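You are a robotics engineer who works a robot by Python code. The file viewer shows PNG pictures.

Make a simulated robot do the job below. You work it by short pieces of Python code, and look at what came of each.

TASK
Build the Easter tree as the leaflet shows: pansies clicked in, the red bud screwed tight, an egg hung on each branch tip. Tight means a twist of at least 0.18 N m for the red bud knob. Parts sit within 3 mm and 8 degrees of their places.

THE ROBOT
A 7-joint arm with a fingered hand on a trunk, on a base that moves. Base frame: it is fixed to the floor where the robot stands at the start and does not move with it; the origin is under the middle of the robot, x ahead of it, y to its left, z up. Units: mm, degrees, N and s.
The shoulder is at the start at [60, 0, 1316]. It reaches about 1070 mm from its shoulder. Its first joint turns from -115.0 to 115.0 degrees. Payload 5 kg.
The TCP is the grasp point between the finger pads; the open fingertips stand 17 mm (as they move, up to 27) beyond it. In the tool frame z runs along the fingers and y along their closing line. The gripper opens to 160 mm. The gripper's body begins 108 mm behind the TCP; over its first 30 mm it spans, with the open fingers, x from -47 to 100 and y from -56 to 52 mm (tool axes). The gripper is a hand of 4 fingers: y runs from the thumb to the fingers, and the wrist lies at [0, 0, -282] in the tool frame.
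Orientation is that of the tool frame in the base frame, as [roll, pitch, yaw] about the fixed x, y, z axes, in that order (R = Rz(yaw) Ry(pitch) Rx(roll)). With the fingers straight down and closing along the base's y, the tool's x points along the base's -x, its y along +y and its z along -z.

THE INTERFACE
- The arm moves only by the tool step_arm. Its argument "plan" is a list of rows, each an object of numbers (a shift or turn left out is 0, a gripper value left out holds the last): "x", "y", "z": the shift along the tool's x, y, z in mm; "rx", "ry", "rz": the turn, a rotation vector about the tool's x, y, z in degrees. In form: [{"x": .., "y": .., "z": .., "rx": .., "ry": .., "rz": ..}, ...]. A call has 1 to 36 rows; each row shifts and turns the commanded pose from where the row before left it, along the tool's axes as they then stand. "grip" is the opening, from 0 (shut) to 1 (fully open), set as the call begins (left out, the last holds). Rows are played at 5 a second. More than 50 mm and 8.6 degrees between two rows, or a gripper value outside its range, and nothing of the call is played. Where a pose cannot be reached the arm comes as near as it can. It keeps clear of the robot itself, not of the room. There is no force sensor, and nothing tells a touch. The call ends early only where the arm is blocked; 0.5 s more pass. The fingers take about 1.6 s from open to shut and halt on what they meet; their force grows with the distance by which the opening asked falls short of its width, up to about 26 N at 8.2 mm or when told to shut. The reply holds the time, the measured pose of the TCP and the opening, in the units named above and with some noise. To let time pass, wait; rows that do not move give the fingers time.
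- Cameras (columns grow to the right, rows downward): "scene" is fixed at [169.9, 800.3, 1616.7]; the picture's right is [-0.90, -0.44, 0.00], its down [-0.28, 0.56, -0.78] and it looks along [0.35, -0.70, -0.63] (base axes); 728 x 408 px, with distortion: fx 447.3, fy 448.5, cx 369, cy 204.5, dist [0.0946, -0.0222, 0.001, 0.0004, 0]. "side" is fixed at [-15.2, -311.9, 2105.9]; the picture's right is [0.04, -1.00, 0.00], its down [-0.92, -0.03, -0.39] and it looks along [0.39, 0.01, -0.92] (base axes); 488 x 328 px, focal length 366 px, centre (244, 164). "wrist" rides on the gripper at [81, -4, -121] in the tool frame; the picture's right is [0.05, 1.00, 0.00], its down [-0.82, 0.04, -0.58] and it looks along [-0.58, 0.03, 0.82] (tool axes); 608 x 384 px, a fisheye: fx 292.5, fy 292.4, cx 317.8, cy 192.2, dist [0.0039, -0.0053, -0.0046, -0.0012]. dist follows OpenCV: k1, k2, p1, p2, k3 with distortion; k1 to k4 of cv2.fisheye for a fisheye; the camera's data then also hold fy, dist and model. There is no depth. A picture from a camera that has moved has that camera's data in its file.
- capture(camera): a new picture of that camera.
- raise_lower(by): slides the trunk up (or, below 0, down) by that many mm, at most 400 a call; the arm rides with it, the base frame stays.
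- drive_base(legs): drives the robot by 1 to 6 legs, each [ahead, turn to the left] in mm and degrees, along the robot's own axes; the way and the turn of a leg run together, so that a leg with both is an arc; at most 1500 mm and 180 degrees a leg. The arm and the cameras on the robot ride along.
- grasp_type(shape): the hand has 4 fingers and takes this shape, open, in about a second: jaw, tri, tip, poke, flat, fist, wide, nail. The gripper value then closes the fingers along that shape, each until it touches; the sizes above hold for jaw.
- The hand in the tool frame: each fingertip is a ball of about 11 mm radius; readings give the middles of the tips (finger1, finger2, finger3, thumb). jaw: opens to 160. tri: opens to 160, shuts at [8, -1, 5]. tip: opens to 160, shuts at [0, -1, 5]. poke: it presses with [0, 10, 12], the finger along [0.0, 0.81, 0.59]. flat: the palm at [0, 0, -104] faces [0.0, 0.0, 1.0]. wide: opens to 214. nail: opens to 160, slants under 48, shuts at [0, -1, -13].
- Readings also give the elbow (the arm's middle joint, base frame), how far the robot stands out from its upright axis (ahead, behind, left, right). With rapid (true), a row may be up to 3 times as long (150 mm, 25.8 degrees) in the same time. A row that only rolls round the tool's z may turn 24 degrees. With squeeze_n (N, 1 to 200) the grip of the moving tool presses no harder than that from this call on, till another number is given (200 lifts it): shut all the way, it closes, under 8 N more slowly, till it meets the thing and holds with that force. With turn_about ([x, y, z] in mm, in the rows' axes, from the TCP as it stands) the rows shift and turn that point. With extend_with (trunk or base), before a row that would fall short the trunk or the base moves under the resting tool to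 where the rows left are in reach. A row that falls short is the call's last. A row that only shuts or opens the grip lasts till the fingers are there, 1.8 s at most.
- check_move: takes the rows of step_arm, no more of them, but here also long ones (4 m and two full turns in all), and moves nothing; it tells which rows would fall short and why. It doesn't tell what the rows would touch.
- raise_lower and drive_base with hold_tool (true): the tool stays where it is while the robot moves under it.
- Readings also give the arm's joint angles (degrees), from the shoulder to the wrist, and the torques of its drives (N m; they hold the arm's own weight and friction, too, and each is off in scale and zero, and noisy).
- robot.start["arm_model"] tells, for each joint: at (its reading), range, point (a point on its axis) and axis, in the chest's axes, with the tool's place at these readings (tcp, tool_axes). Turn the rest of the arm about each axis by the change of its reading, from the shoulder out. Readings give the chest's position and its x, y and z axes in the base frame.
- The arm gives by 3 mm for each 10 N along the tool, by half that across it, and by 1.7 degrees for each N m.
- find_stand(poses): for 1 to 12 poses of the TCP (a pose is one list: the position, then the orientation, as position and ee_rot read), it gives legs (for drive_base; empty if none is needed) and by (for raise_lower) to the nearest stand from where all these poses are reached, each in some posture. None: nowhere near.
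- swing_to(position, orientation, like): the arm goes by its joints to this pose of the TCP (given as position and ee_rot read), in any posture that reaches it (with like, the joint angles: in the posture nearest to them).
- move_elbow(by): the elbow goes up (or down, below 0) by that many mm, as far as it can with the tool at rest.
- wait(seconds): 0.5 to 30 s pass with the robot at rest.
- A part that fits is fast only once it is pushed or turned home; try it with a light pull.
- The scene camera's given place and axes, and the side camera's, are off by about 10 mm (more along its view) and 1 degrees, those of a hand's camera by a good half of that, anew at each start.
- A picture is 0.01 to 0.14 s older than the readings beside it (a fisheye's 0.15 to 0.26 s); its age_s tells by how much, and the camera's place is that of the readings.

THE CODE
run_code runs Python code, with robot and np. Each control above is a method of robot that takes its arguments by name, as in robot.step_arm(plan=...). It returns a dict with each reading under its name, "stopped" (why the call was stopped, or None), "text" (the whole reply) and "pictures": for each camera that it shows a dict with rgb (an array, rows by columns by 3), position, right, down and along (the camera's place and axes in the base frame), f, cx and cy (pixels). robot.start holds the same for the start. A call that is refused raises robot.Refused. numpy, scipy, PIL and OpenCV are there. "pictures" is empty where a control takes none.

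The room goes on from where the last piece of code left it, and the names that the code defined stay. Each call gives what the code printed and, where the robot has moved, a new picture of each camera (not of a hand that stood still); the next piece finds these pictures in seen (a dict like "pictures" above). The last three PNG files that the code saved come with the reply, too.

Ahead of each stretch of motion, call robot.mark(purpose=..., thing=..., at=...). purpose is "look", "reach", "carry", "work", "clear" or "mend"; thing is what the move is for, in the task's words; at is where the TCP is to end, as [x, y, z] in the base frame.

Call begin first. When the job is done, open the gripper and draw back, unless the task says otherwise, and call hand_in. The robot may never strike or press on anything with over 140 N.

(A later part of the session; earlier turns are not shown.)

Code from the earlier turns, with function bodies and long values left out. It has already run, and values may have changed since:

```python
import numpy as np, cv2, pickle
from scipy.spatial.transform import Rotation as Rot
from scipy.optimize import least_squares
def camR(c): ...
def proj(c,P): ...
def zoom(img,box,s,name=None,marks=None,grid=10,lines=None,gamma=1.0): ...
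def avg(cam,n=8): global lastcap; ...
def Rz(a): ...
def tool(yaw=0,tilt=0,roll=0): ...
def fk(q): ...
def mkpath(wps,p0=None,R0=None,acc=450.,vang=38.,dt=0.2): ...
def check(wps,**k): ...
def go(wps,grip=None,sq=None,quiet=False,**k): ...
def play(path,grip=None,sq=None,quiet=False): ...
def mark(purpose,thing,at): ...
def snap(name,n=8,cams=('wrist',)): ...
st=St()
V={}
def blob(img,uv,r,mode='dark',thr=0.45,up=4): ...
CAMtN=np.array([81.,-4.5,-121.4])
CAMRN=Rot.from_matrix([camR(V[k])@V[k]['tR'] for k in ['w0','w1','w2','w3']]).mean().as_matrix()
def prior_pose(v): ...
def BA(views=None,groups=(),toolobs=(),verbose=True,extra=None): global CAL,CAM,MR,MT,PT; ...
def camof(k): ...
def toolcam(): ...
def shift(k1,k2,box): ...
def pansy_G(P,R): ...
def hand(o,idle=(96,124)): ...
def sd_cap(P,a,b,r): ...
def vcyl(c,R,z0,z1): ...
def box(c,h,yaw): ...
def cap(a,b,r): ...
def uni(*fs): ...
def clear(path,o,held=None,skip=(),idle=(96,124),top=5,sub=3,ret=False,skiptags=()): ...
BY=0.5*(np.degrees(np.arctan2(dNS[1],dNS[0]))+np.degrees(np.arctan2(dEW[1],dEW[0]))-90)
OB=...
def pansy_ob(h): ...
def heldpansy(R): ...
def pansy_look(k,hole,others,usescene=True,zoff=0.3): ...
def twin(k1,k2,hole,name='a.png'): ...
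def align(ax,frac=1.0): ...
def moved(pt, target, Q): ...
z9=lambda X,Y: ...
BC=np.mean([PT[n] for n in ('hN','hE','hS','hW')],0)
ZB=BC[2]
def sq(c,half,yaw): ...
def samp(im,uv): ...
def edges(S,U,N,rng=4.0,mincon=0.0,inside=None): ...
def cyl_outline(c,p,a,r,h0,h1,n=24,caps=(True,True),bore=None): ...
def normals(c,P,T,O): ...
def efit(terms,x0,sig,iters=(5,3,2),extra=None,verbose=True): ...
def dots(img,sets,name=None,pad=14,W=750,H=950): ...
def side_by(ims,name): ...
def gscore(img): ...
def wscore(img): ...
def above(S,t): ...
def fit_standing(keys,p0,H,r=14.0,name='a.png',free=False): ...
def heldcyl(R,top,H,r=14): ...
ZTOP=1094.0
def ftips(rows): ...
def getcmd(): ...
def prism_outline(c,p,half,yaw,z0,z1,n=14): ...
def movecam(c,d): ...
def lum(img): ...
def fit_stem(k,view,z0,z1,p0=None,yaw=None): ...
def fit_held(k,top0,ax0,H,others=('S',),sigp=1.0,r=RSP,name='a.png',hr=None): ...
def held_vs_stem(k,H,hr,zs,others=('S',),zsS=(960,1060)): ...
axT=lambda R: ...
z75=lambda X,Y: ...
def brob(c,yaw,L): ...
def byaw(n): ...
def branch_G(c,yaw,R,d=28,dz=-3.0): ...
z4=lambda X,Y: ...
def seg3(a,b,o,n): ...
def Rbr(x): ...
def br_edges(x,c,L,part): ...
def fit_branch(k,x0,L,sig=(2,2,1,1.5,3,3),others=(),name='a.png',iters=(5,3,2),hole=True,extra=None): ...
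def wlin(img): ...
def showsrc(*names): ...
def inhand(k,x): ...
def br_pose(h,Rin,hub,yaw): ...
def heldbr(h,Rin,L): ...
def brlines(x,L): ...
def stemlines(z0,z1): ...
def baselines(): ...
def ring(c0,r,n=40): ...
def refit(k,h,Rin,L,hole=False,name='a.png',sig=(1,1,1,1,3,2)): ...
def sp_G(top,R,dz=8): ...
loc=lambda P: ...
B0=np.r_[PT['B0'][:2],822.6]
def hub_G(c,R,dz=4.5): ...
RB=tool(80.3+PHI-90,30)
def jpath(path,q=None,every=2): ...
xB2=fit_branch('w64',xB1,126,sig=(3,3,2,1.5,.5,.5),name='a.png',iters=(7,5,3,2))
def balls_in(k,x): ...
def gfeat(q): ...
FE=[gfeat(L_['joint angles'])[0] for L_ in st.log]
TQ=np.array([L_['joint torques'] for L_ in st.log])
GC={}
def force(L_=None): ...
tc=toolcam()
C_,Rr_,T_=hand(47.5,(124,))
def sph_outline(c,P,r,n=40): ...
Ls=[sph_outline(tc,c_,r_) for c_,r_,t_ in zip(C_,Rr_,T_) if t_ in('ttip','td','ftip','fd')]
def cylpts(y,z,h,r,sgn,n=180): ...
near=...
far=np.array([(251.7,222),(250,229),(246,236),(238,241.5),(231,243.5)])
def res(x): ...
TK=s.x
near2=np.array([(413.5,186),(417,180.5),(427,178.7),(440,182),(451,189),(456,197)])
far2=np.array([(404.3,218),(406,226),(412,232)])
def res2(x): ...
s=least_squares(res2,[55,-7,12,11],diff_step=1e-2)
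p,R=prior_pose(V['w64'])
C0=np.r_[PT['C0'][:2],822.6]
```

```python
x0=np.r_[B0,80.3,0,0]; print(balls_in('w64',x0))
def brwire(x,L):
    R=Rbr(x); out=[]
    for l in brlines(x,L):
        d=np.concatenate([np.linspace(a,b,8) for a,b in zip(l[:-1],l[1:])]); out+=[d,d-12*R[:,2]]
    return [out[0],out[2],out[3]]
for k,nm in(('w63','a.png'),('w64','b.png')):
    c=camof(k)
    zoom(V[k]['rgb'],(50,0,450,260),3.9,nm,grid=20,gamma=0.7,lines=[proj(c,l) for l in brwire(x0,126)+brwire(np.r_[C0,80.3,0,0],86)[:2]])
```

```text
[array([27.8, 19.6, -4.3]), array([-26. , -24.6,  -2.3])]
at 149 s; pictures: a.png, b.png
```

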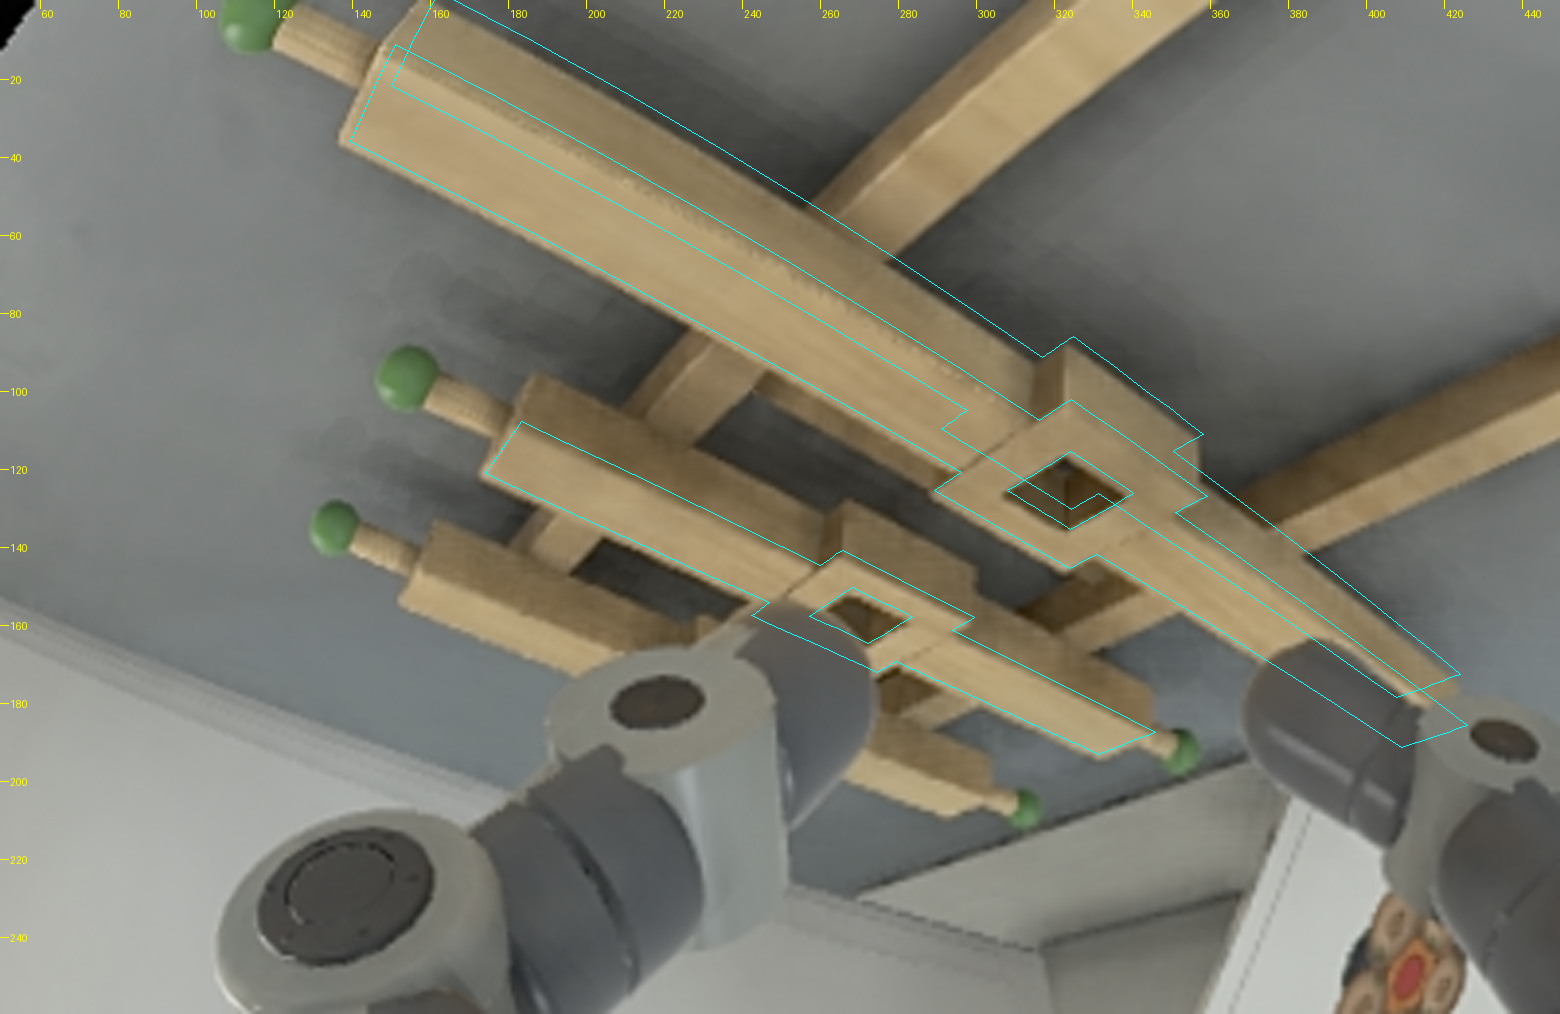

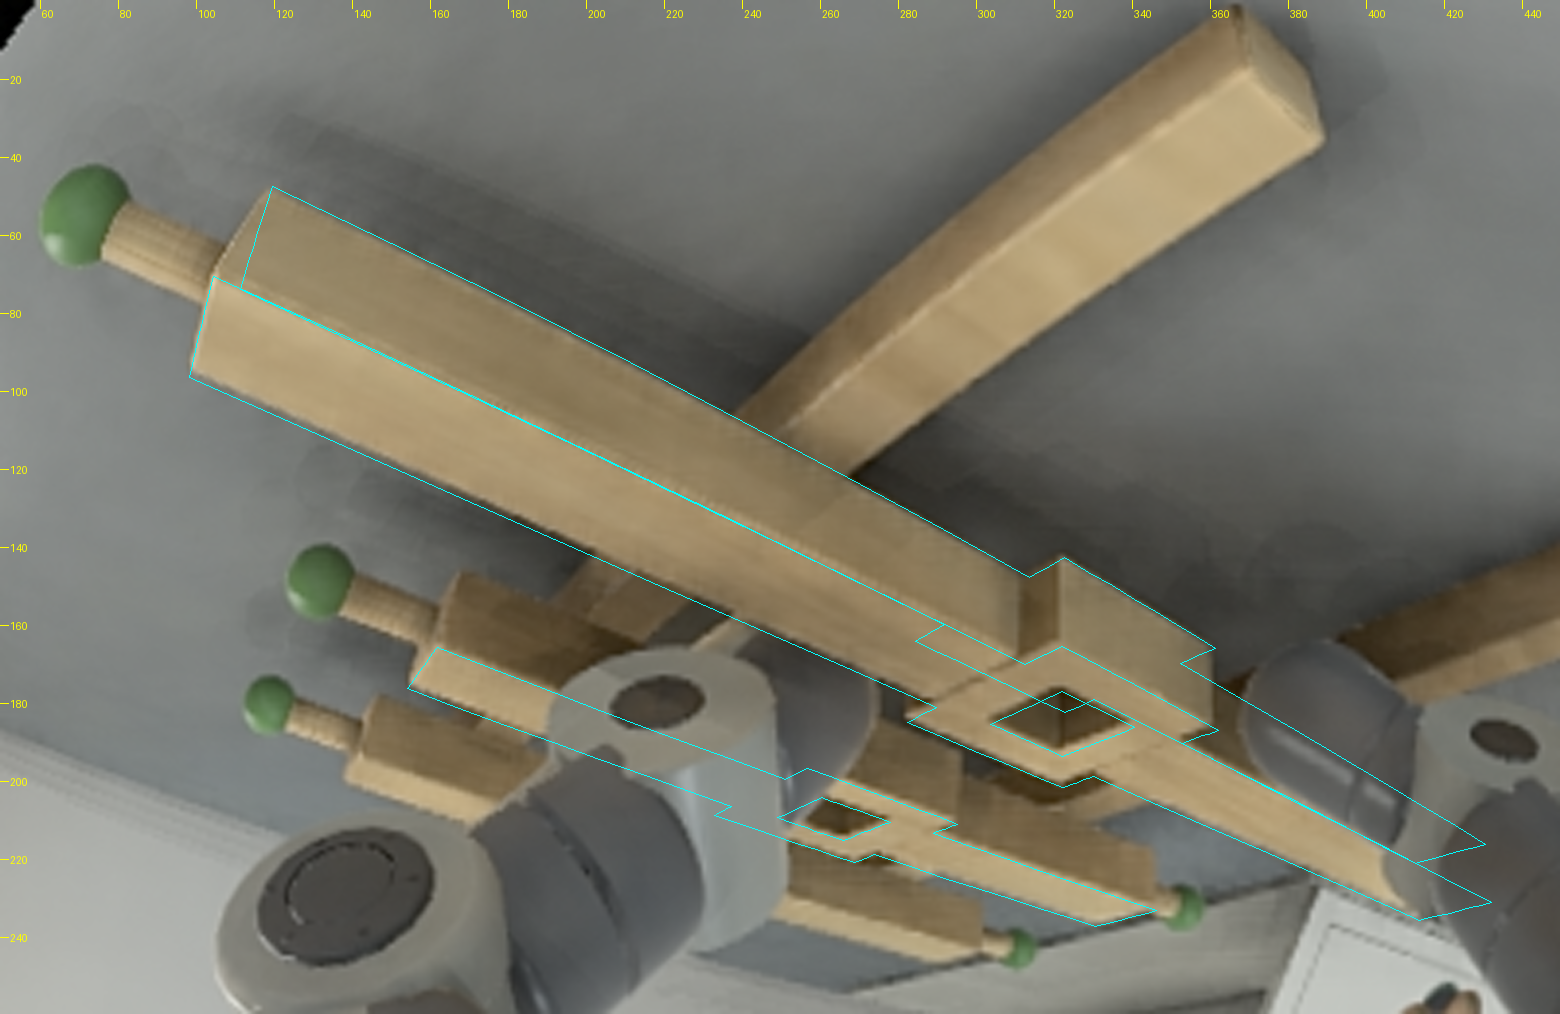

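```python
fB_=Rz(31.3)[:,0]
go([(st.cp-2.2*fB_+[0,0,0.4],RB,20)])
print(force())
snap('w65',8)
x65=fit_branch('w65',np.r_[B0,80.3,0,0],126,sig=(3,3,2,1.5,.5,.5),name=None,iters=(5,3,2))
def debias(k,x,f=0.98): x=x.copy(); c=camof(k)['position']; x[:3]=c+f*(x[:3]-c); return x
print(debias('w65',x65).round(1),balls_in('w65',debias('w65',x65)),balls_in('w65',x0))
zoom(V['w65']['rgb'],(50,0,450,260),3.9,'a.png',grid=20,gamma=0.7,lines=[proj(camof('w65'),l) for l in brwire(x0,126)+brwire(np.r_[C0,80.3,0,0],86)[:2]])
```

```text
t 149.1 stopped None pos [708.7, 368.7, 824.9] cmd [705.8 366.7 822. ] dp [2.9 2.  2.9] drot [ 0.08 -0.3   0.35]
  open 47.5 tip tips [[30.8, 124.2, -15.5], [-0.3, 34.1, 6.5], [-29.8, 124.9, -15.0], [0.5, -35.5, 3.7]]
  q [-43.2, 69.1, -13.3, 92.3, 143.3, 15.2, 130.6] tau [1.75, -40.52, -0.61, -3.33, 0.07, 0.51, 0.29] elbow [408.0, 248.2, 1416.9] chest [69.0, 1.5, 1315.5]
{2: (np.float64(4.55), np.float64(6.8)), 3: (np.float64(0.89), np.float64(7.3)), 4: (np.float64(1.63), np.float64(5.4)), 6: (np.float64(-0.28), np.float64(3.1))}
fit [710.17 369.81 821.21  81.3    0.56  -0.21] sd [0.29 0.22 0.19 0.18 0.12 0.27] [(76, 0.15), (22, 0.2)]
[708.  368.3 822.5  81.3   0.6  -0.2] [array([27.9, 19.9, -4.4]), array([-26.6, -23.5,  -1.9])] [array([27.5, 20.3, -4.3]), array([-26.2, -24. ,  -2.2])]
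at 149 s; pictures: scene, wrist, side, a.png
```

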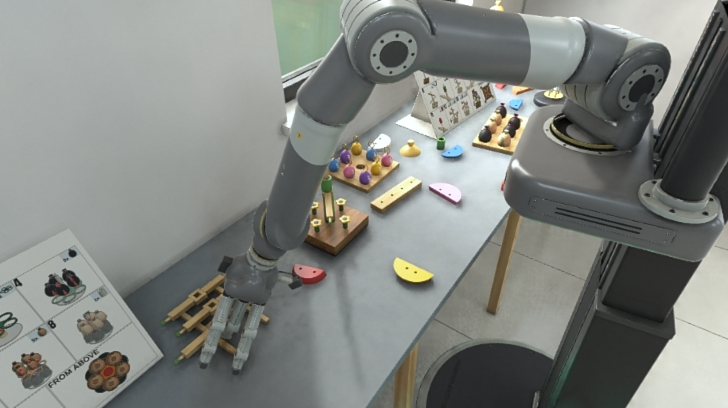

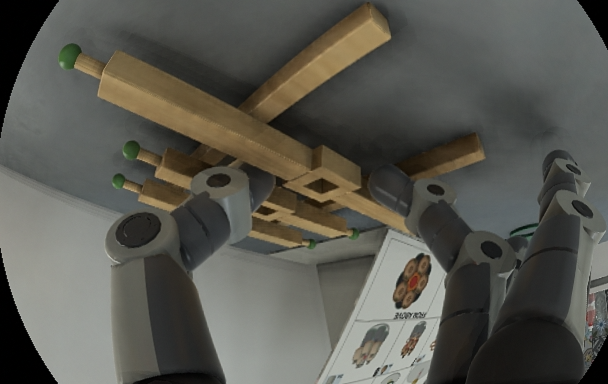

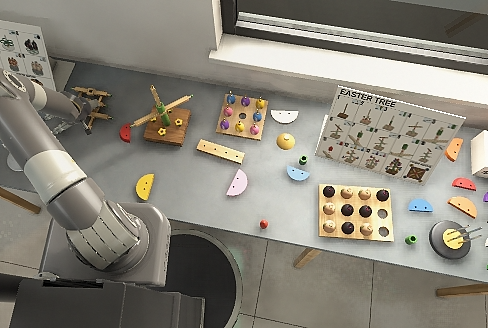

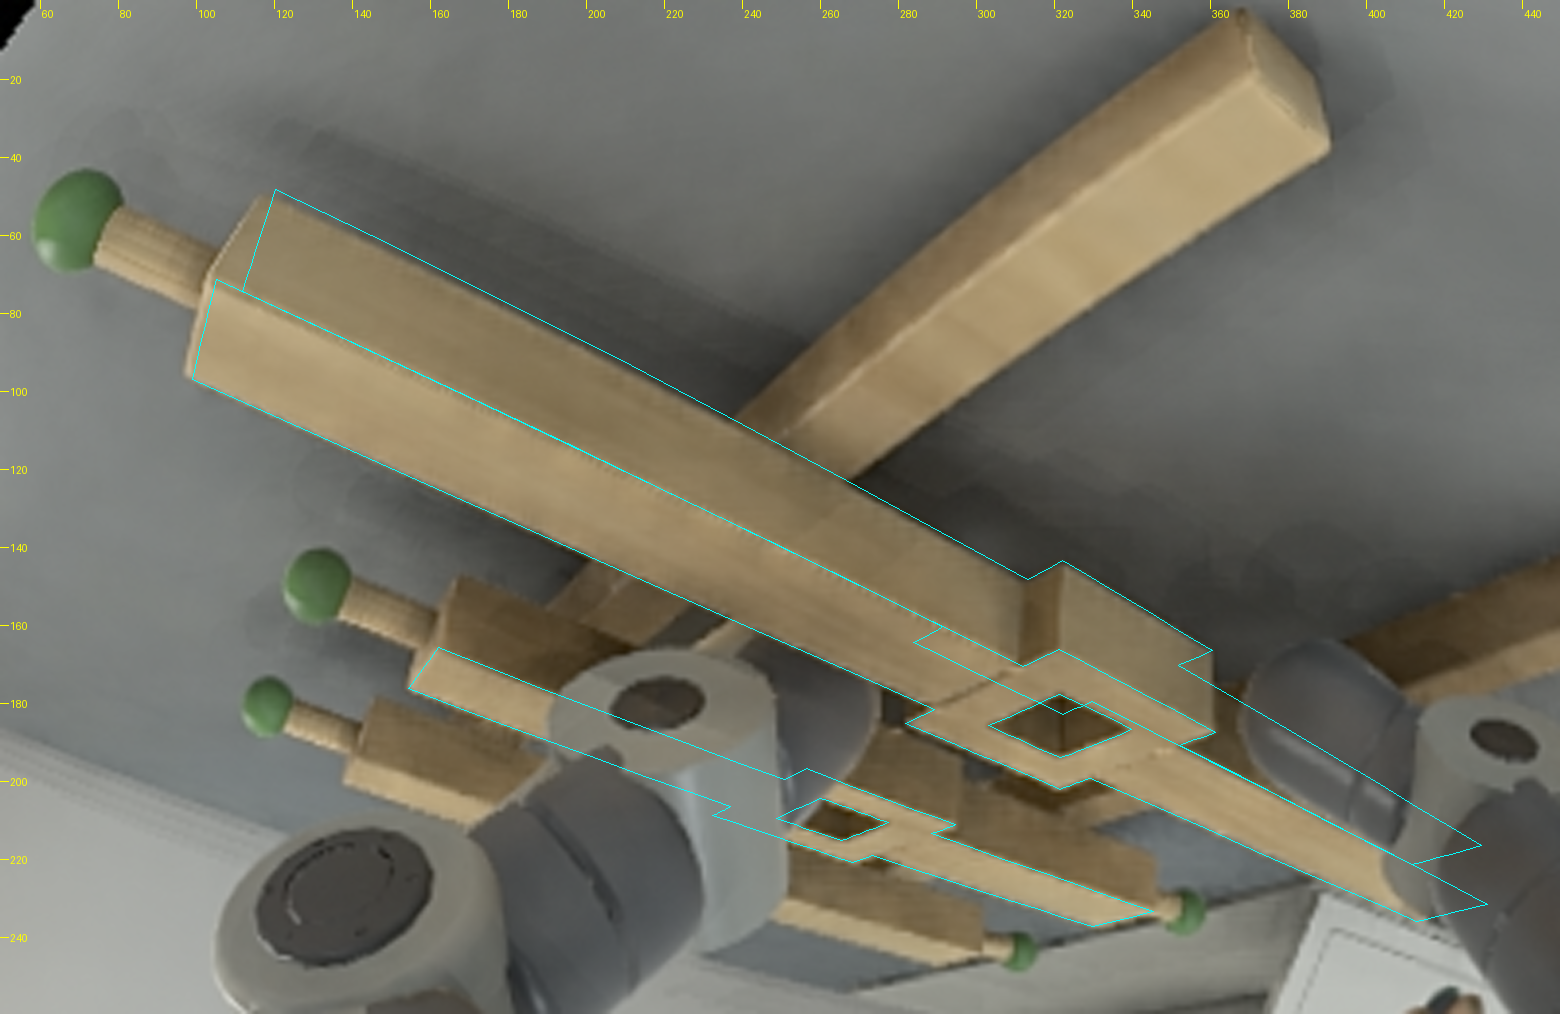

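```python
PHI=44; RB2=tool(80.8+PHI-90,21); err=np.array([0.8,0.2,0]); Bc=np.array([708.0,368.3,822.6])
Gc=hub_G(Bc,RB2,dz=4.0)-err
Rm=tool(80.8+42.5-90,26); Gm=hub_G(Bc,Rm,dz=-0.5)-err
mark('mend','long branch 2',Gc)
go([(Gm,Rm,120,2),(Gc,RB2,100)],vang=25)
print(force())
snap('w66',8)
x66=debias('w66',fit_branch('w66',np.r_[B0,80.8,0,0],126,sig=(3,3,2,1.5,.5,.5),name=None,iters=(5,3,2)))
print(x66.round(1),balls_in('w66',x66),balls_in('w66',x0))
zoom(V['w66']['rgb'],(50,0,450,260),3.9,'a.png',grid=20,gamma=0.7,lines=[proj(camof('w66'),l) for l in brwire(x0,126)+brwire(np.r_[C0,80.3,0,0],86)[:2]])
```

```text
t 150.8 stopped None pos [706.7, 366.9, 825.7] cmd [705.7 367.1 823.3] dp [ 1.  -0.2  2.4] drot [-0.19 -0.38  0.06]
  open 46.9 tip tips [[30.8, 124.2, -15.5], [-0.3, 34.1, 6.5], [-29.8, 124.9, -15.0], [0.5, -35.5, 3.7]]
  q [-26.5, 68.5, 7.7, 85.6, 135.9, -8.2, 130.2] tau [1.64, -44.18, 5.24, -5.73, -0.06, 0.86, 0.07] elbow [463.0, 176.9, 1423.3] chest [69.0, 1.4, 1315.5]
{2: (np.float64(2.49), np.float64(3.7)), 3: (np.float64(0.78), np.float64(-12.0)), 4: (np.float64(0.24), np.float64(0.8)), 6: (np.float64(0.26), np.float64(-3.9))}
fit [710.33 369.52 821.8   81.05   0.76  -0.3 ] sd [0.18 0.16 0.17 0.09 0.09 0.28] [(83, 0.14), (22, 0.14)]
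[708.4 368.  823.5  81.    0.8  -0.3] [array([24.8, 23.2, -4.6]), array([-26.6, -23.7,  -1.5])] [array([24.2, 23. , -3.5]), array([-26.6, -24.6,  -0.8])]
at 151 s; pictures: scene, wrist, side, a.png
```

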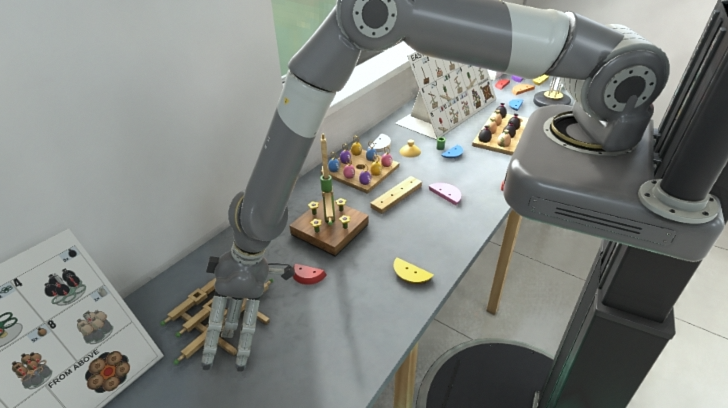

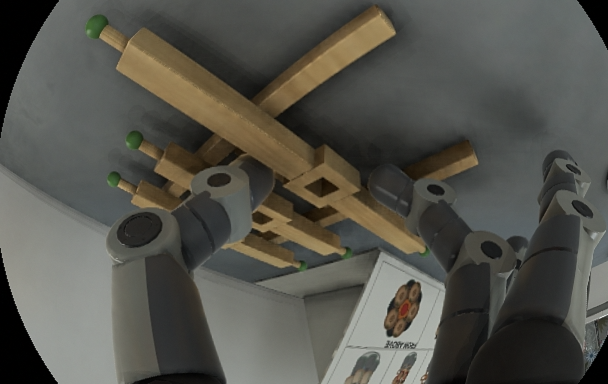

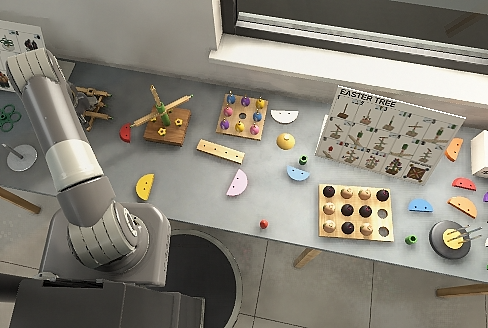

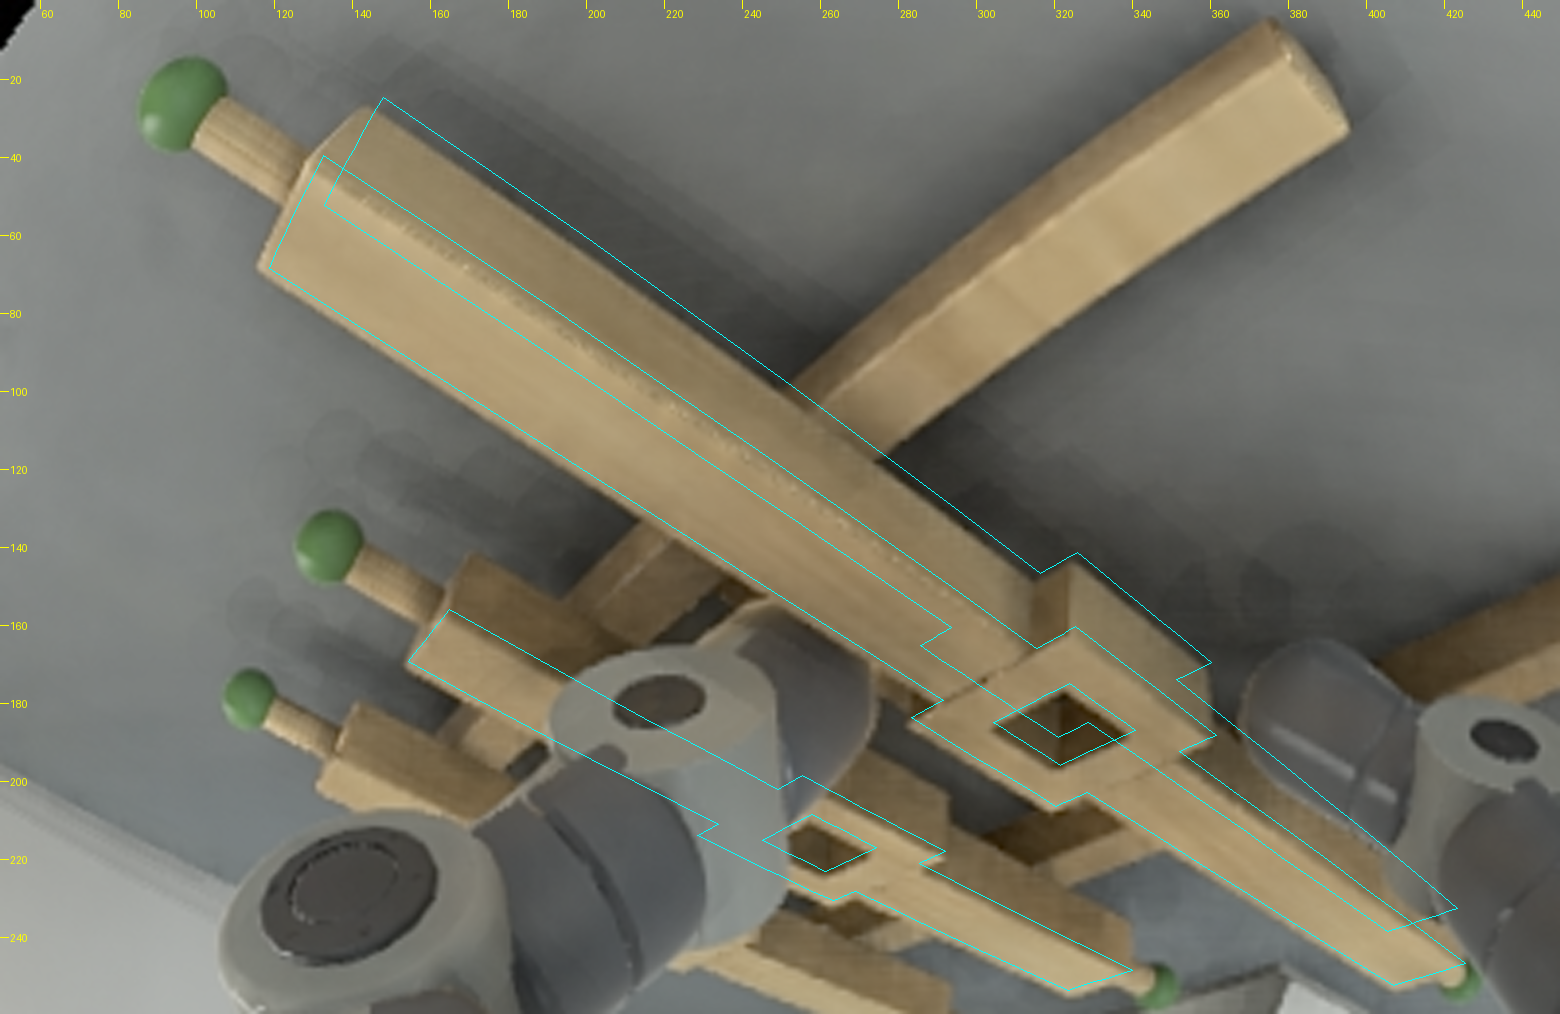

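```python
mark('reach','long branch 2',st.cp+[0,0,1.2])
Gc=st.cp+[0,0,1.2]
play([(st.cp,RB2),(Gc,RB2),(Gc,RB2),(Gc,RB2)],grip=0.0,sq=16)
RP=tool(BY+45+PHI-90,21); Pq=hub_G(np.r_[BC[:2],ZB+148],RP)
mark('carry','long branch 2',Pq)
go([(Gc+[0,0,40],RB2,80)])
snap('w67',8,cams=('wrist','scene','side'))
p66,R66=prior_pose(V['w66']); p67,R67=prior_pose(V['w67'])
x67=debias('w67',fit_branch('w67',np.r_[x66[:3]+p67-p66,x66[3:]],126,sig=(3,3,3,2,4,4),name='a.png',iters=(8,5,3,2)))
print(x67.round(1),balls_in('w67',x67))
```

```text
t 151.9 stopped None pos [707.2, 366.4, 825.6] cmd [705.7 367.1 824.5] dp [ 1.5 -0.7  1.1] drot [-0.21 -0.51  0.02]
  open 34.8 tip tips [[30.3, 119.2, -11.4], [-0.3, 26.1, 5.5], [-30.0, 120.2, -10.4], [0.1, -31.7, 3.6]]
  q [-26.5, 68.5, 7.6, 85.7, 135.9, -8.1, 130.2] tau [0.94, -43.24, 5.72, -5.47, 0.12, 0.79, 0.2] elbow [463.0, 176.9, 1423.3] chest [69.1, 1.4, 1315.5]
t 153.1 stopped None pos [705.7, 368.1, 864.7] cmd [705.7 367.1 864.5] dp [-0.   1.   0.2] drot [-0.1  -0.19  0.13]
  open 34.8 tip tips [[30.5, 94.7, 5.1], [-0.4, 27.0, 6.4], [-30.4, 95.5, 3.5], [0.3, -31.2, 3.5]]
  q [-24.3, 63.5, 10.4, 89.0, 136.7, -10.9, 129.6] tau [2.15, -45.49, 5.55, -6.64, -0.05, 0.68, 0.05] elbow [456.7, 157.2, 1454.1] chest [70.2, -0.4, 1315.0]
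fit [709.93 369.64 862.06  81.9    0.31  -0.09] sd [0.25 0.21 0.23 0.1  0.1  0.35] [(51, 0.15), (22, 0.1)]
[708.  368.2 863.8  81.9   0.3  -0.1] [array([21.1, 18.1, -4.8]), array([-22.6, -20.4,  -2. ])]
at 153 s; pictures: scene, wrist, side, a.png
```

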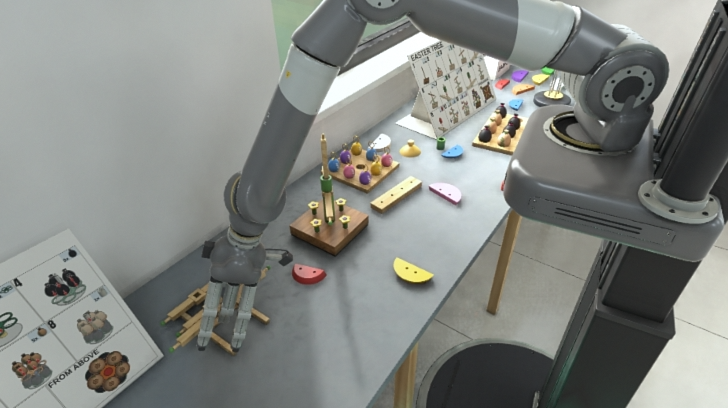

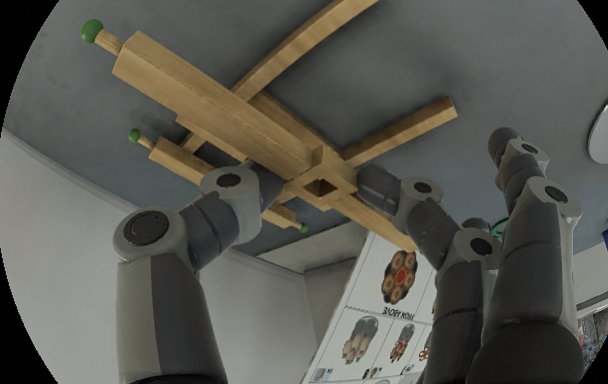

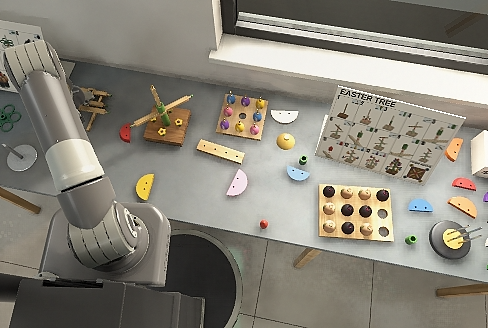

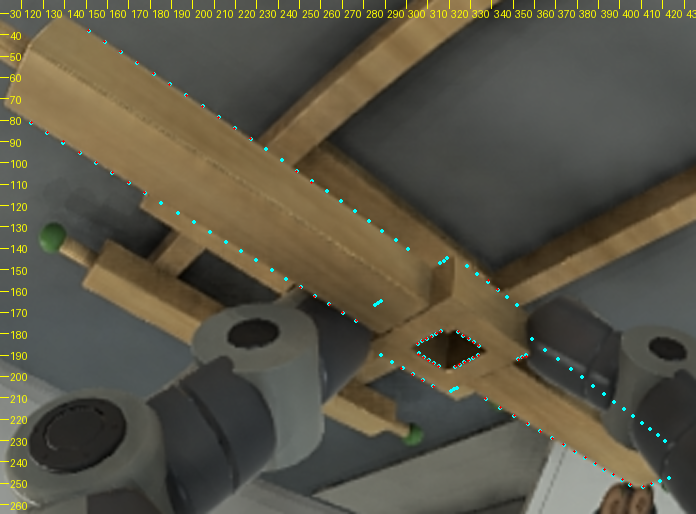

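```python
OB.pop('brB',None)
BIAS=np.array([0,0,0,0.75,0.6,-0.25])
def inhand2(k,x):
    p,R=prior_pose(V[k]); x=x-BIAS; return R.T@(x[:3]-p),R.T@Rbr(x)
hB,RBi=inhand2('w67',x67); print(hB)
Y2=BY+45
Ph,Rh=br_pose(hB,RBi,[BC[0],BC[1],ZTOP+12+10],Y2); Pf,_=br_pose(hB,RBi,[BC[0],BC[1],ZB+148],Y2)
wps=[([690,310,1060],tool(24,21),200,80),(Ph+[2,110,20],tool(-2,21),200,45),(Ph,Rh,140)]
path=mkpath(wps); o=clear(path,35,held=heldbr(hB,RBi,126),ret=True); print(o[:5]); r=check(wps+[(Pf,Rh,100)])
clear(mkpath([(Pf,Rh,100)],p0=Ph,R0=Rh),47)
if 'every row is in reach' in r['text'] and o[0][0]>=0.5 and o[1][0]>10:
    go(wps); snap('w68',8,cams=('wrist','scene','side')); zoom(V['w68']['rgb'],(220,0,420,260),3.6,'c.png',grid=20)
```

```text
[-0.94423163 -0.80925085  1.67635283]
[(1.0, 'stem', 'held', np.float64(1.0)), (25.3, 'leaflet2', 'held', np.float64(0.0)), (29.0, 'brC', 'ttip', np.float64(0.0)), (35.2, 'rails', 'idle30', np.float64(0.0)), (39.6, 'table', 'idle30', np.float64(0.0))]
23 rows: every row is in reach
fingertips at the last pose, as now bent (base frame): [[649.0, 115.0, 969.0], [666.0, 43.0, 979.0], [704.0, 107.0, 992.0], [656.0, -14.0, 981.0]]
clear [(0.2, 'stem', 'palm', np.float64(1.0)), (11.1, 'sp1', 'ttip', np.float64(1.0)), (35.2, 'br1', 'ttip', np.float64(1.0)), (48.5, 'trunk', 'ttip', np.float64(1.0)), (100.2, 'panhW', 'idle30', np.float64(1.0))]
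t 156.7 stopped None pos [659.4, 18.3, 1115.7] cmd [ 659.8   16.4 1117.2] dp [-0.4  1.9 -1.5] drot [ 0.07  0.04 -0.11]
  open 35.3 tip tips [[29.6, 93.1, 4.9], [-0.4, 27.0, 6.4], [-29.9, 93.9, 5.2], [0.3, -31.2, 3.5]]
  q [10.8, 19.6, 16.9, 124.3, 151.4, -22.0, 140.1] tau [1.45, -29.97, 3.57, -7.55, -0.16, 0.57, 0.12] elbow [294.6, -20.4, 1670.7] chest [69.0, 0.8, 1317.0]
at 157 s; pictures: scene, wrist, side, c.png
```

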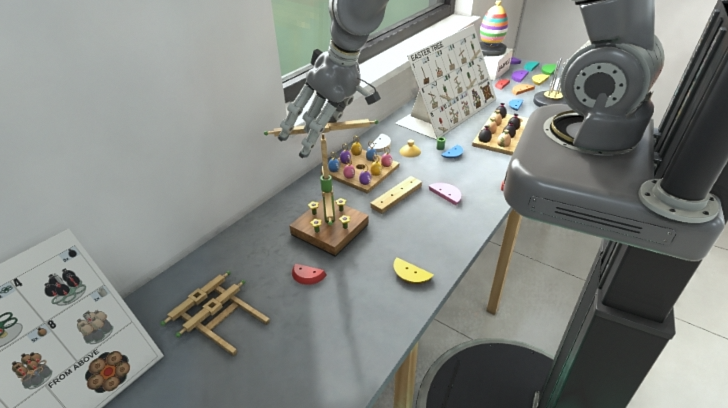

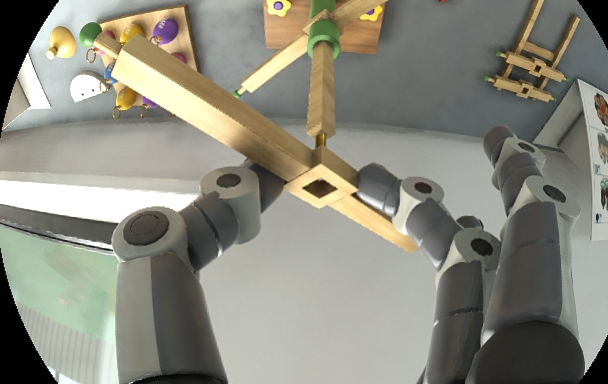

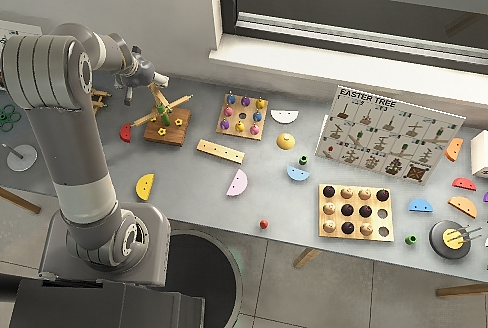

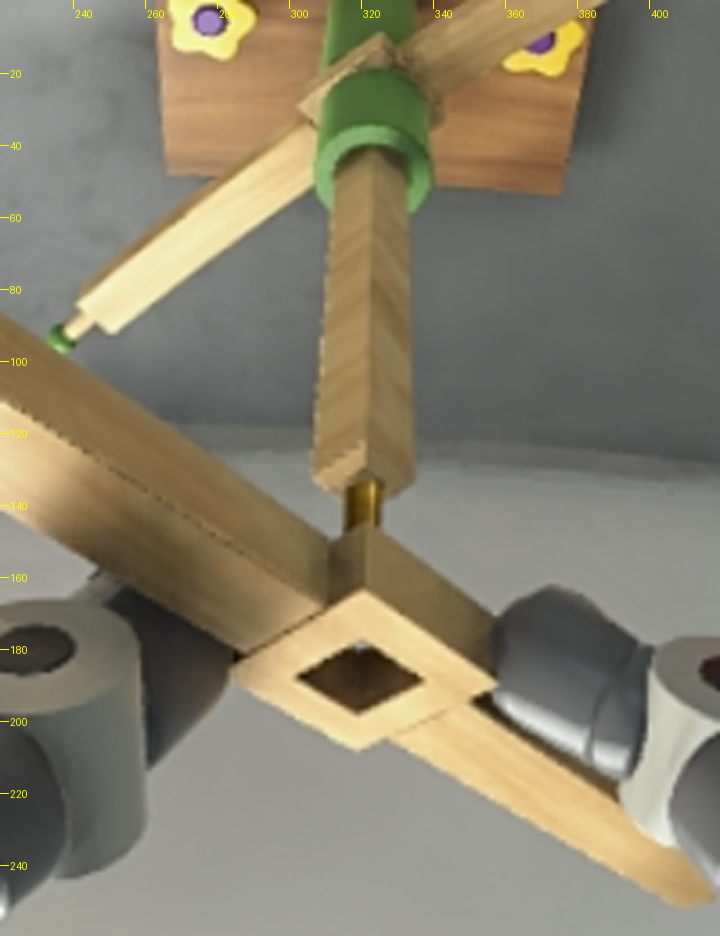

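```python
def hub_vs_stem(k,h,Rin,L,zs,yaw,scene=True):
    p,R=prior_pose(V[k]); Rw=R@Rin; e=Rot.from_matrix(Rw).as_euler('ZYX',degrees=True)
    x=debias(k,fit_branch(k,debias(k,np.r_[p+R@h,e[0],-e[1],e[2]]+BIAS,1/0.98),L,sig=(2,2,2,1.5,3,3),name='a.png',iters=(4,3,2)))
    xs,s1_=fit_stem(k,k,*zs); x2=x-BIAS
    hb=x2[:3]-6*Rbr(x2)[:,2]; n=R[:,1].copy(); n[2]=0; n/=np.linalg.norm(n); f=np.array([n[1],-n[0],0])
    d=hb-np.r_[xs[:2],hb[2]]; d0=hb-np.r_[BC[:2],hb[2]]
    print('hub',x2.round(2),'yaw err',round(x2[3]-yaw,2),'| wrist: lateral',round(d@n,2),'forward',round(d@f,2),'| by readings',round(d0@n,2),round(d0@f,2))
    ims=[]
    for vw,sfx in (('S','_scene'),('D','_side')):
        c=CAM[vw]; img=V[k+sfx]['rgb']; U=[];P=[]
        for s in (1,-1):
            Pb=x2[:3]+Rbr(x2)@[s*L,0,-6]; u=proj(c,Pb)[0]; b=blob(img,u,5*c['f']/np.linalg.norm(Pb-c['position']),'green')
            sc=np.linalg.norm(Pb-c['position'])/c['f']; print(vw,s,u.round(1),None if b is None else ((b-u)*sc).round(1))
            ims.append(zoom(img,(u[0]-12,u[1]-12,u[0]+13,u[1]+13),14,marks=[u]+([b] if b is not None else []),grid=0))
    side_by(ims,'b.png'); dots(V[k]['rgb'],s1_,'c.png')
    return x,x2,xs,n,f
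x68,x68c,xs,n_,f_=hub_vs_stem('w68',hB,RBi,126,(990,1070),Y2)
```

```text
fit [ 663.57   15.86 1113.8    38.07    0.47   -0.16] sd [0.27 0.05 0.19 0.11 0.1  0.31] [(71, 0.15), (22, 0.14)]
fit [661.18  15.42   5.97] sd [1.44 0.19 0.08] [(28, 0.16)]
hub [ 661.14   16.15 1115.49   37.32   -0.13    0.09] yaw err 0.47 | wrist: lateral 0.71 forward -0.17 | by readings 0.77 -0.14
S 1 [265.1 132.7] [ 1.1 -0.6]
S -1 [375.9 121.5] [ 0.  -0.6]
D 1 [131.   56.3] [12.5 16.2]
D -1 [169.8 109.6] [0.8 0.3]
at 157 s; pictures: a.png, b.png, c.png
```

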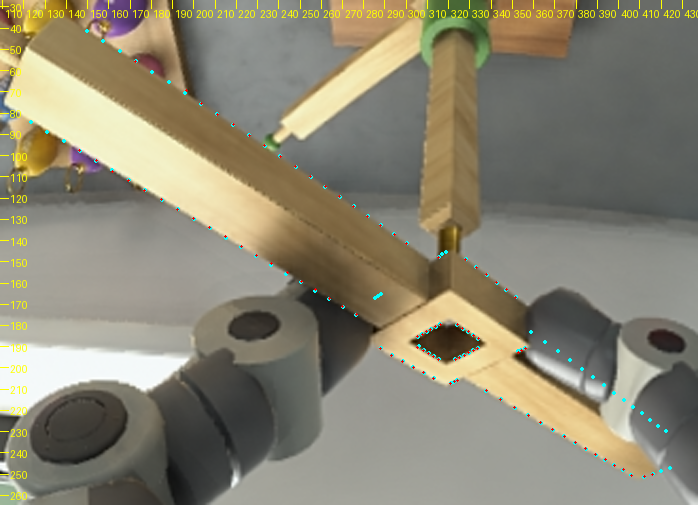

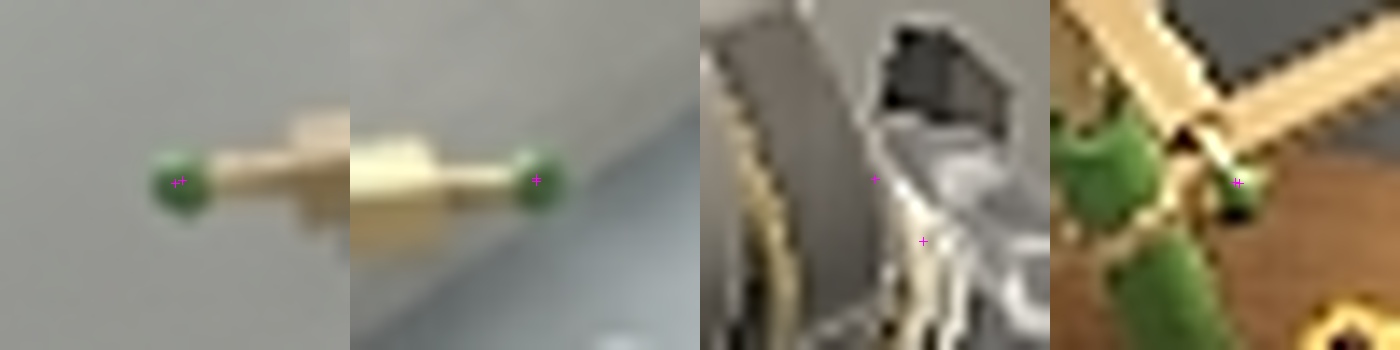

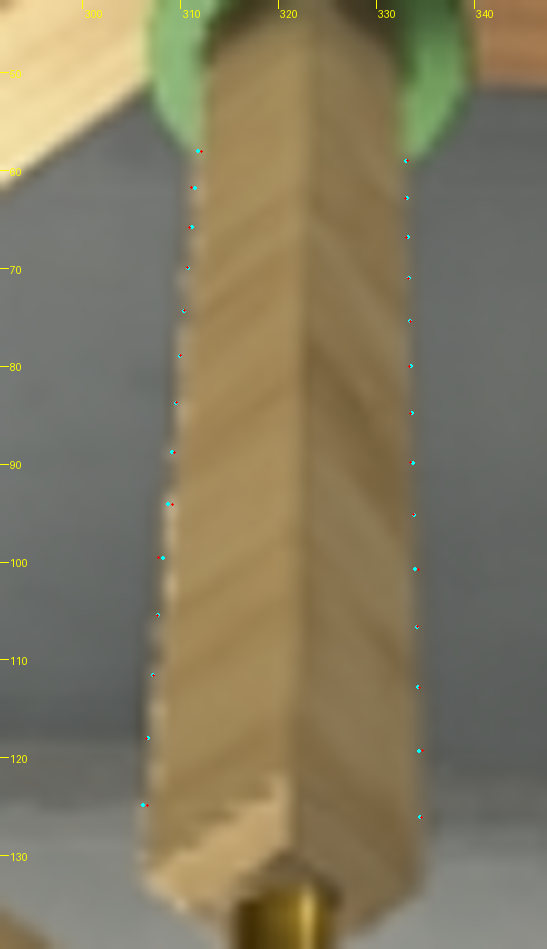

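```python
Q=Rz(-0.4); p1,R1_=moved(x68c[:3],x68c[:3]-0.7*n_+0.6*f_+[0,0,-14],Q)
p2=p1+[0,0,1058-(x68c[2]-14)]
go([(p1,R1_,40,4),(p2,R1_,32)])
print(force())
snap('w69',6,cams=('wrist','scene','side'))
print(shift('w68','w69',(85,20,150,85)),shift('w53_scene','w69_scene',(290,225,370,255)))
x69,x69c,xs,n_,f_=hub_vs_stem('w69',hB,RBi,126,(985,1035),Y2)
```

```text
t 159.2 stopped None pos [660.2, 15.2, 1060.7] cmd [ 660.3   15.6 1059.7] dp [-0.1 -0.4  1. ] drot [0.09 0.14 0.29]
  open 35.2 tip tips [[30.3, 93.9, 4.5], [-0.4, 27.0, 6.4], [-29.9, 94.5, 3.6], [0.2, -30.6, 4.1]]
  q [1.2, 26.1, 6.1, 125.0, 140.4, -12.9, 147.6] tau [2.43, -32.71, 1.52, -6.74, -0.06, 0.25, 0.07] elbow [333.3, 1.9, 1646.2] chest [69.1, 0.6, 1317.0]
{2: (np.float64(-1.38), np.float64(-2.6)), 3: (np.float64(-1.46), np.float64(130.3)), 4: (np.float64(-0.27), np.float64(-0.8)), 6: (np.float64(-0.21), np.float64(4.4))}
[-1.79  0.2 ] [ 0.03 -0.05]
fit [ 664.61   14.02 1057.6    37.76   -0.39   -0.19] sd [0.31 0.07 0.23 0.1  0.1  0.48] [(61, 0.13), (8, 0.09)]
fit [661.16  14.44   5.9 ] sd [1.45 0.18 0.08] [(27, 0.15)]
hub [ 662.18   14.31 1059.3    37.01   -0.99    0.06] yaw err 0.16 | wrist: lateral -0.03 forward 0.95 | by readings -0.95 1.13
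S 1 [269.  154.5] [0.7 0.7]
S -1 [375.7 141.8] [-0.  -0.6]
D 1 [136.5  66.8] [12.4 20.8]
D -1 [173.3 118. ] [-1.4 -0.8]
at 159 s; pictures: scene, wrist, side, a.png, b.png, c.png
```

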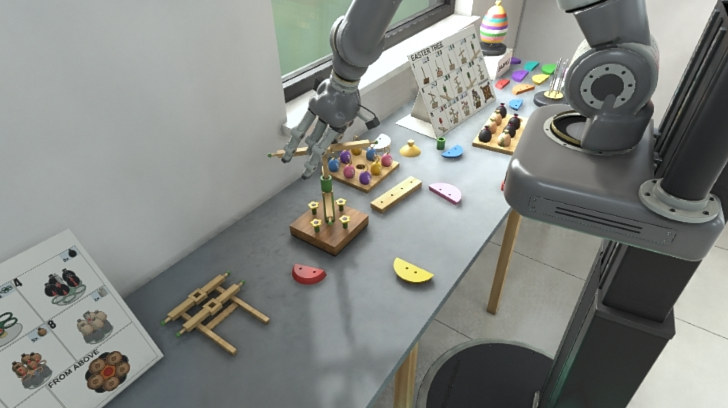

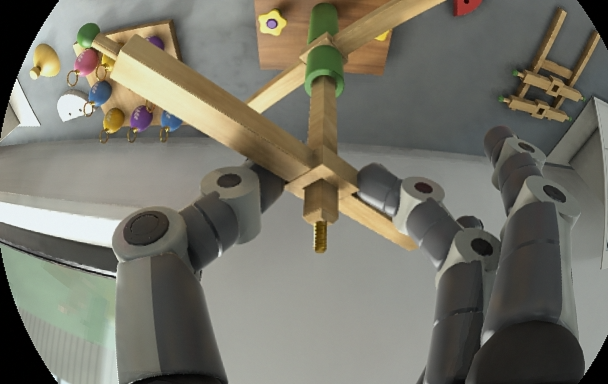

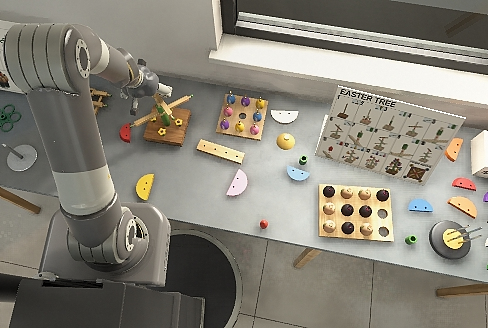

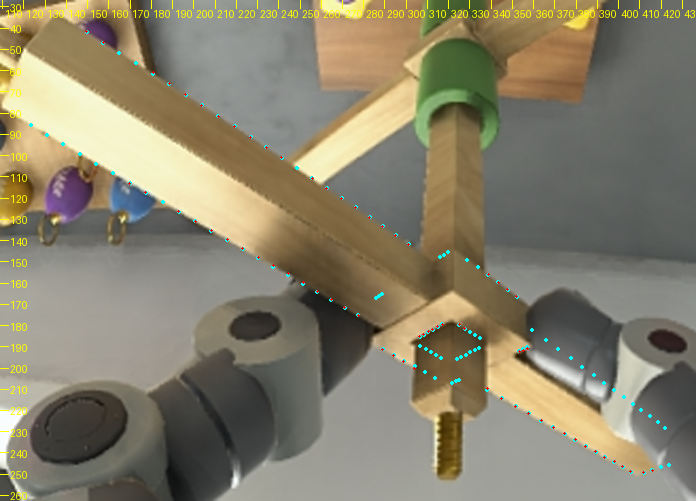

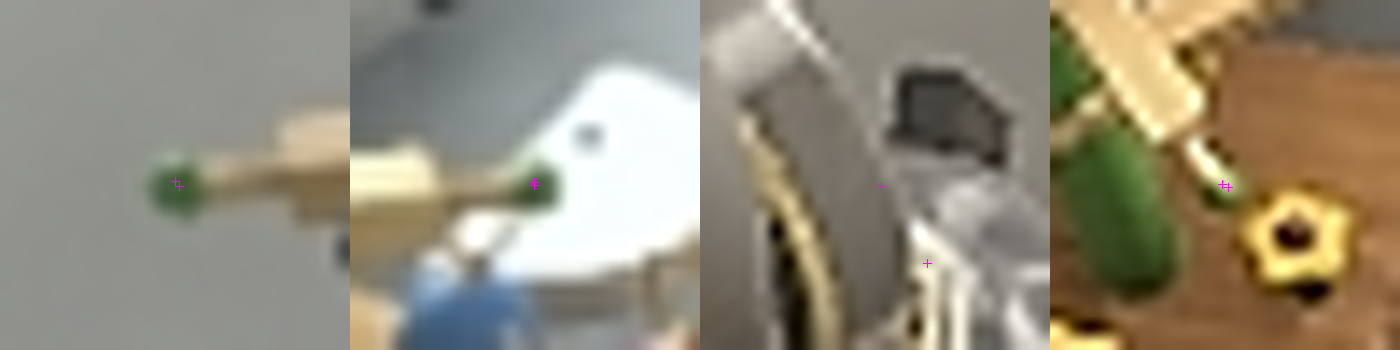

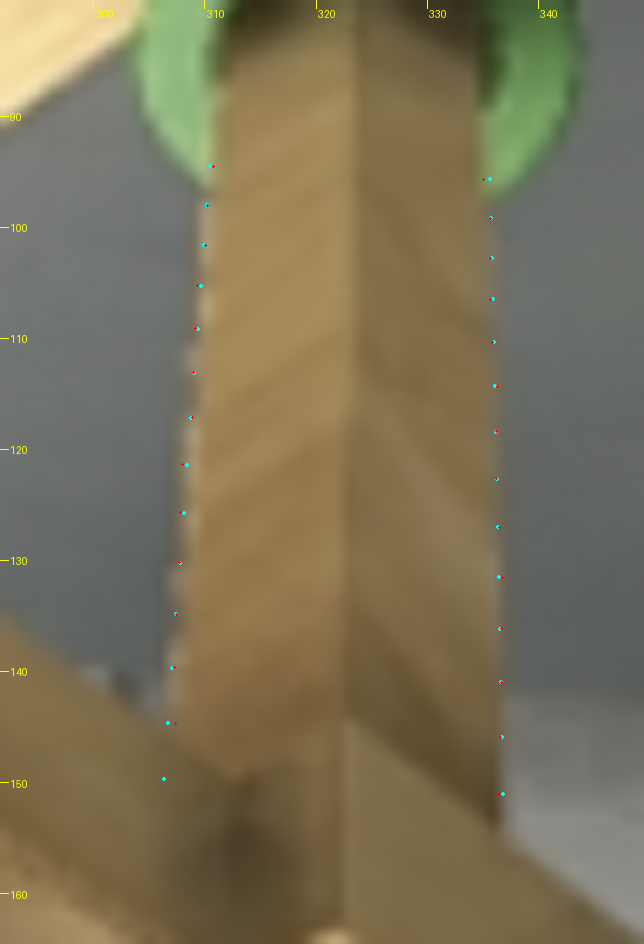

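```python
dz=ZB+148+2.0-x69c[2]
go([(st.cp+[-0.2,0.5,-15],st.cR,45,5),(st.cp+[-0.2,0.6,dz],st.cR,50)])
print(force())
snap('w70',6,cams=('wrist','scene','side'))
print(shift('w69','w70',(85,20,150,85)),shift('w53_scene','w70_scene',(290,225,370,255)))
x70,x70c,xs,n_,f_=hub_vs_stem('w70',hB,RBi,126,(1000,1060),Y2); print(ZB+148)
zoom(V['w70']['rgb'],(220,60,420,384),3,'c.png',grid=20)
```

```text
t 161.5 stopped None pos [659.6, 16.2, 986.5] cmd [660.1  16.2 985.8] dp [-0.5 -0.   0.7] drot [0.09 0.14 0.19]
  open 34.0 tip tips [[30.3, 93.9, 4.5], [-0.4, 27.0, 6.4], [-30.0, 94.1, 4.2], [-0.4, -31.2, 3.6]]
  q [-14.5, 36.9, -11.2, 123.9, 134.0, 1.3, 151.9] tau [1.24, -34.77, 0.13, -6.41, 0.02, 0.99, 0.08] elbow [385.2, 58.2, 1602.2] chest [68.9, 0.4, 1317.0]
{2: (np.float64(-0.78), np.float64(-1.5)), 3: (np.float64(-0.19), np.float64(-2.7)), 4: (np.float64(-1.5), np.float64(-5.6)), 6: (np.float64(0.58), np.float64(-13.8))}
[-0.66  1.08] [ 0.01 -0.02]
fit [663.43  15.38 983.59  38.55   0.1   -0.02] sd [0.28 0.07 0.21 0.1  0.1  0.46] [(67, 0.15), (8, 0.12)]
fit [661.47  15.8    5.77] sd [1.45 0.18 0.07] [(28, 0.15)]
hub [661.02  15.68 985.29  37.8   -0.5    0.23] yaw err 0.95 | wrist: lateral -0.22 forward -0.48 | by readings 0.26 -0.22
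S 1 [273.5 181.4] [ 0.1 -0.5]
S -1 [375.6 168.2] [ 3.7 -9.2]
D 1 [141.   79.6] [-4.4 -2.5]
D -1 [177.1 128.7] [-0.3 -1.6]
983.3687701467843
at 161 s; pictures: scene, wrist, side, a.png, b.png, c.png
```

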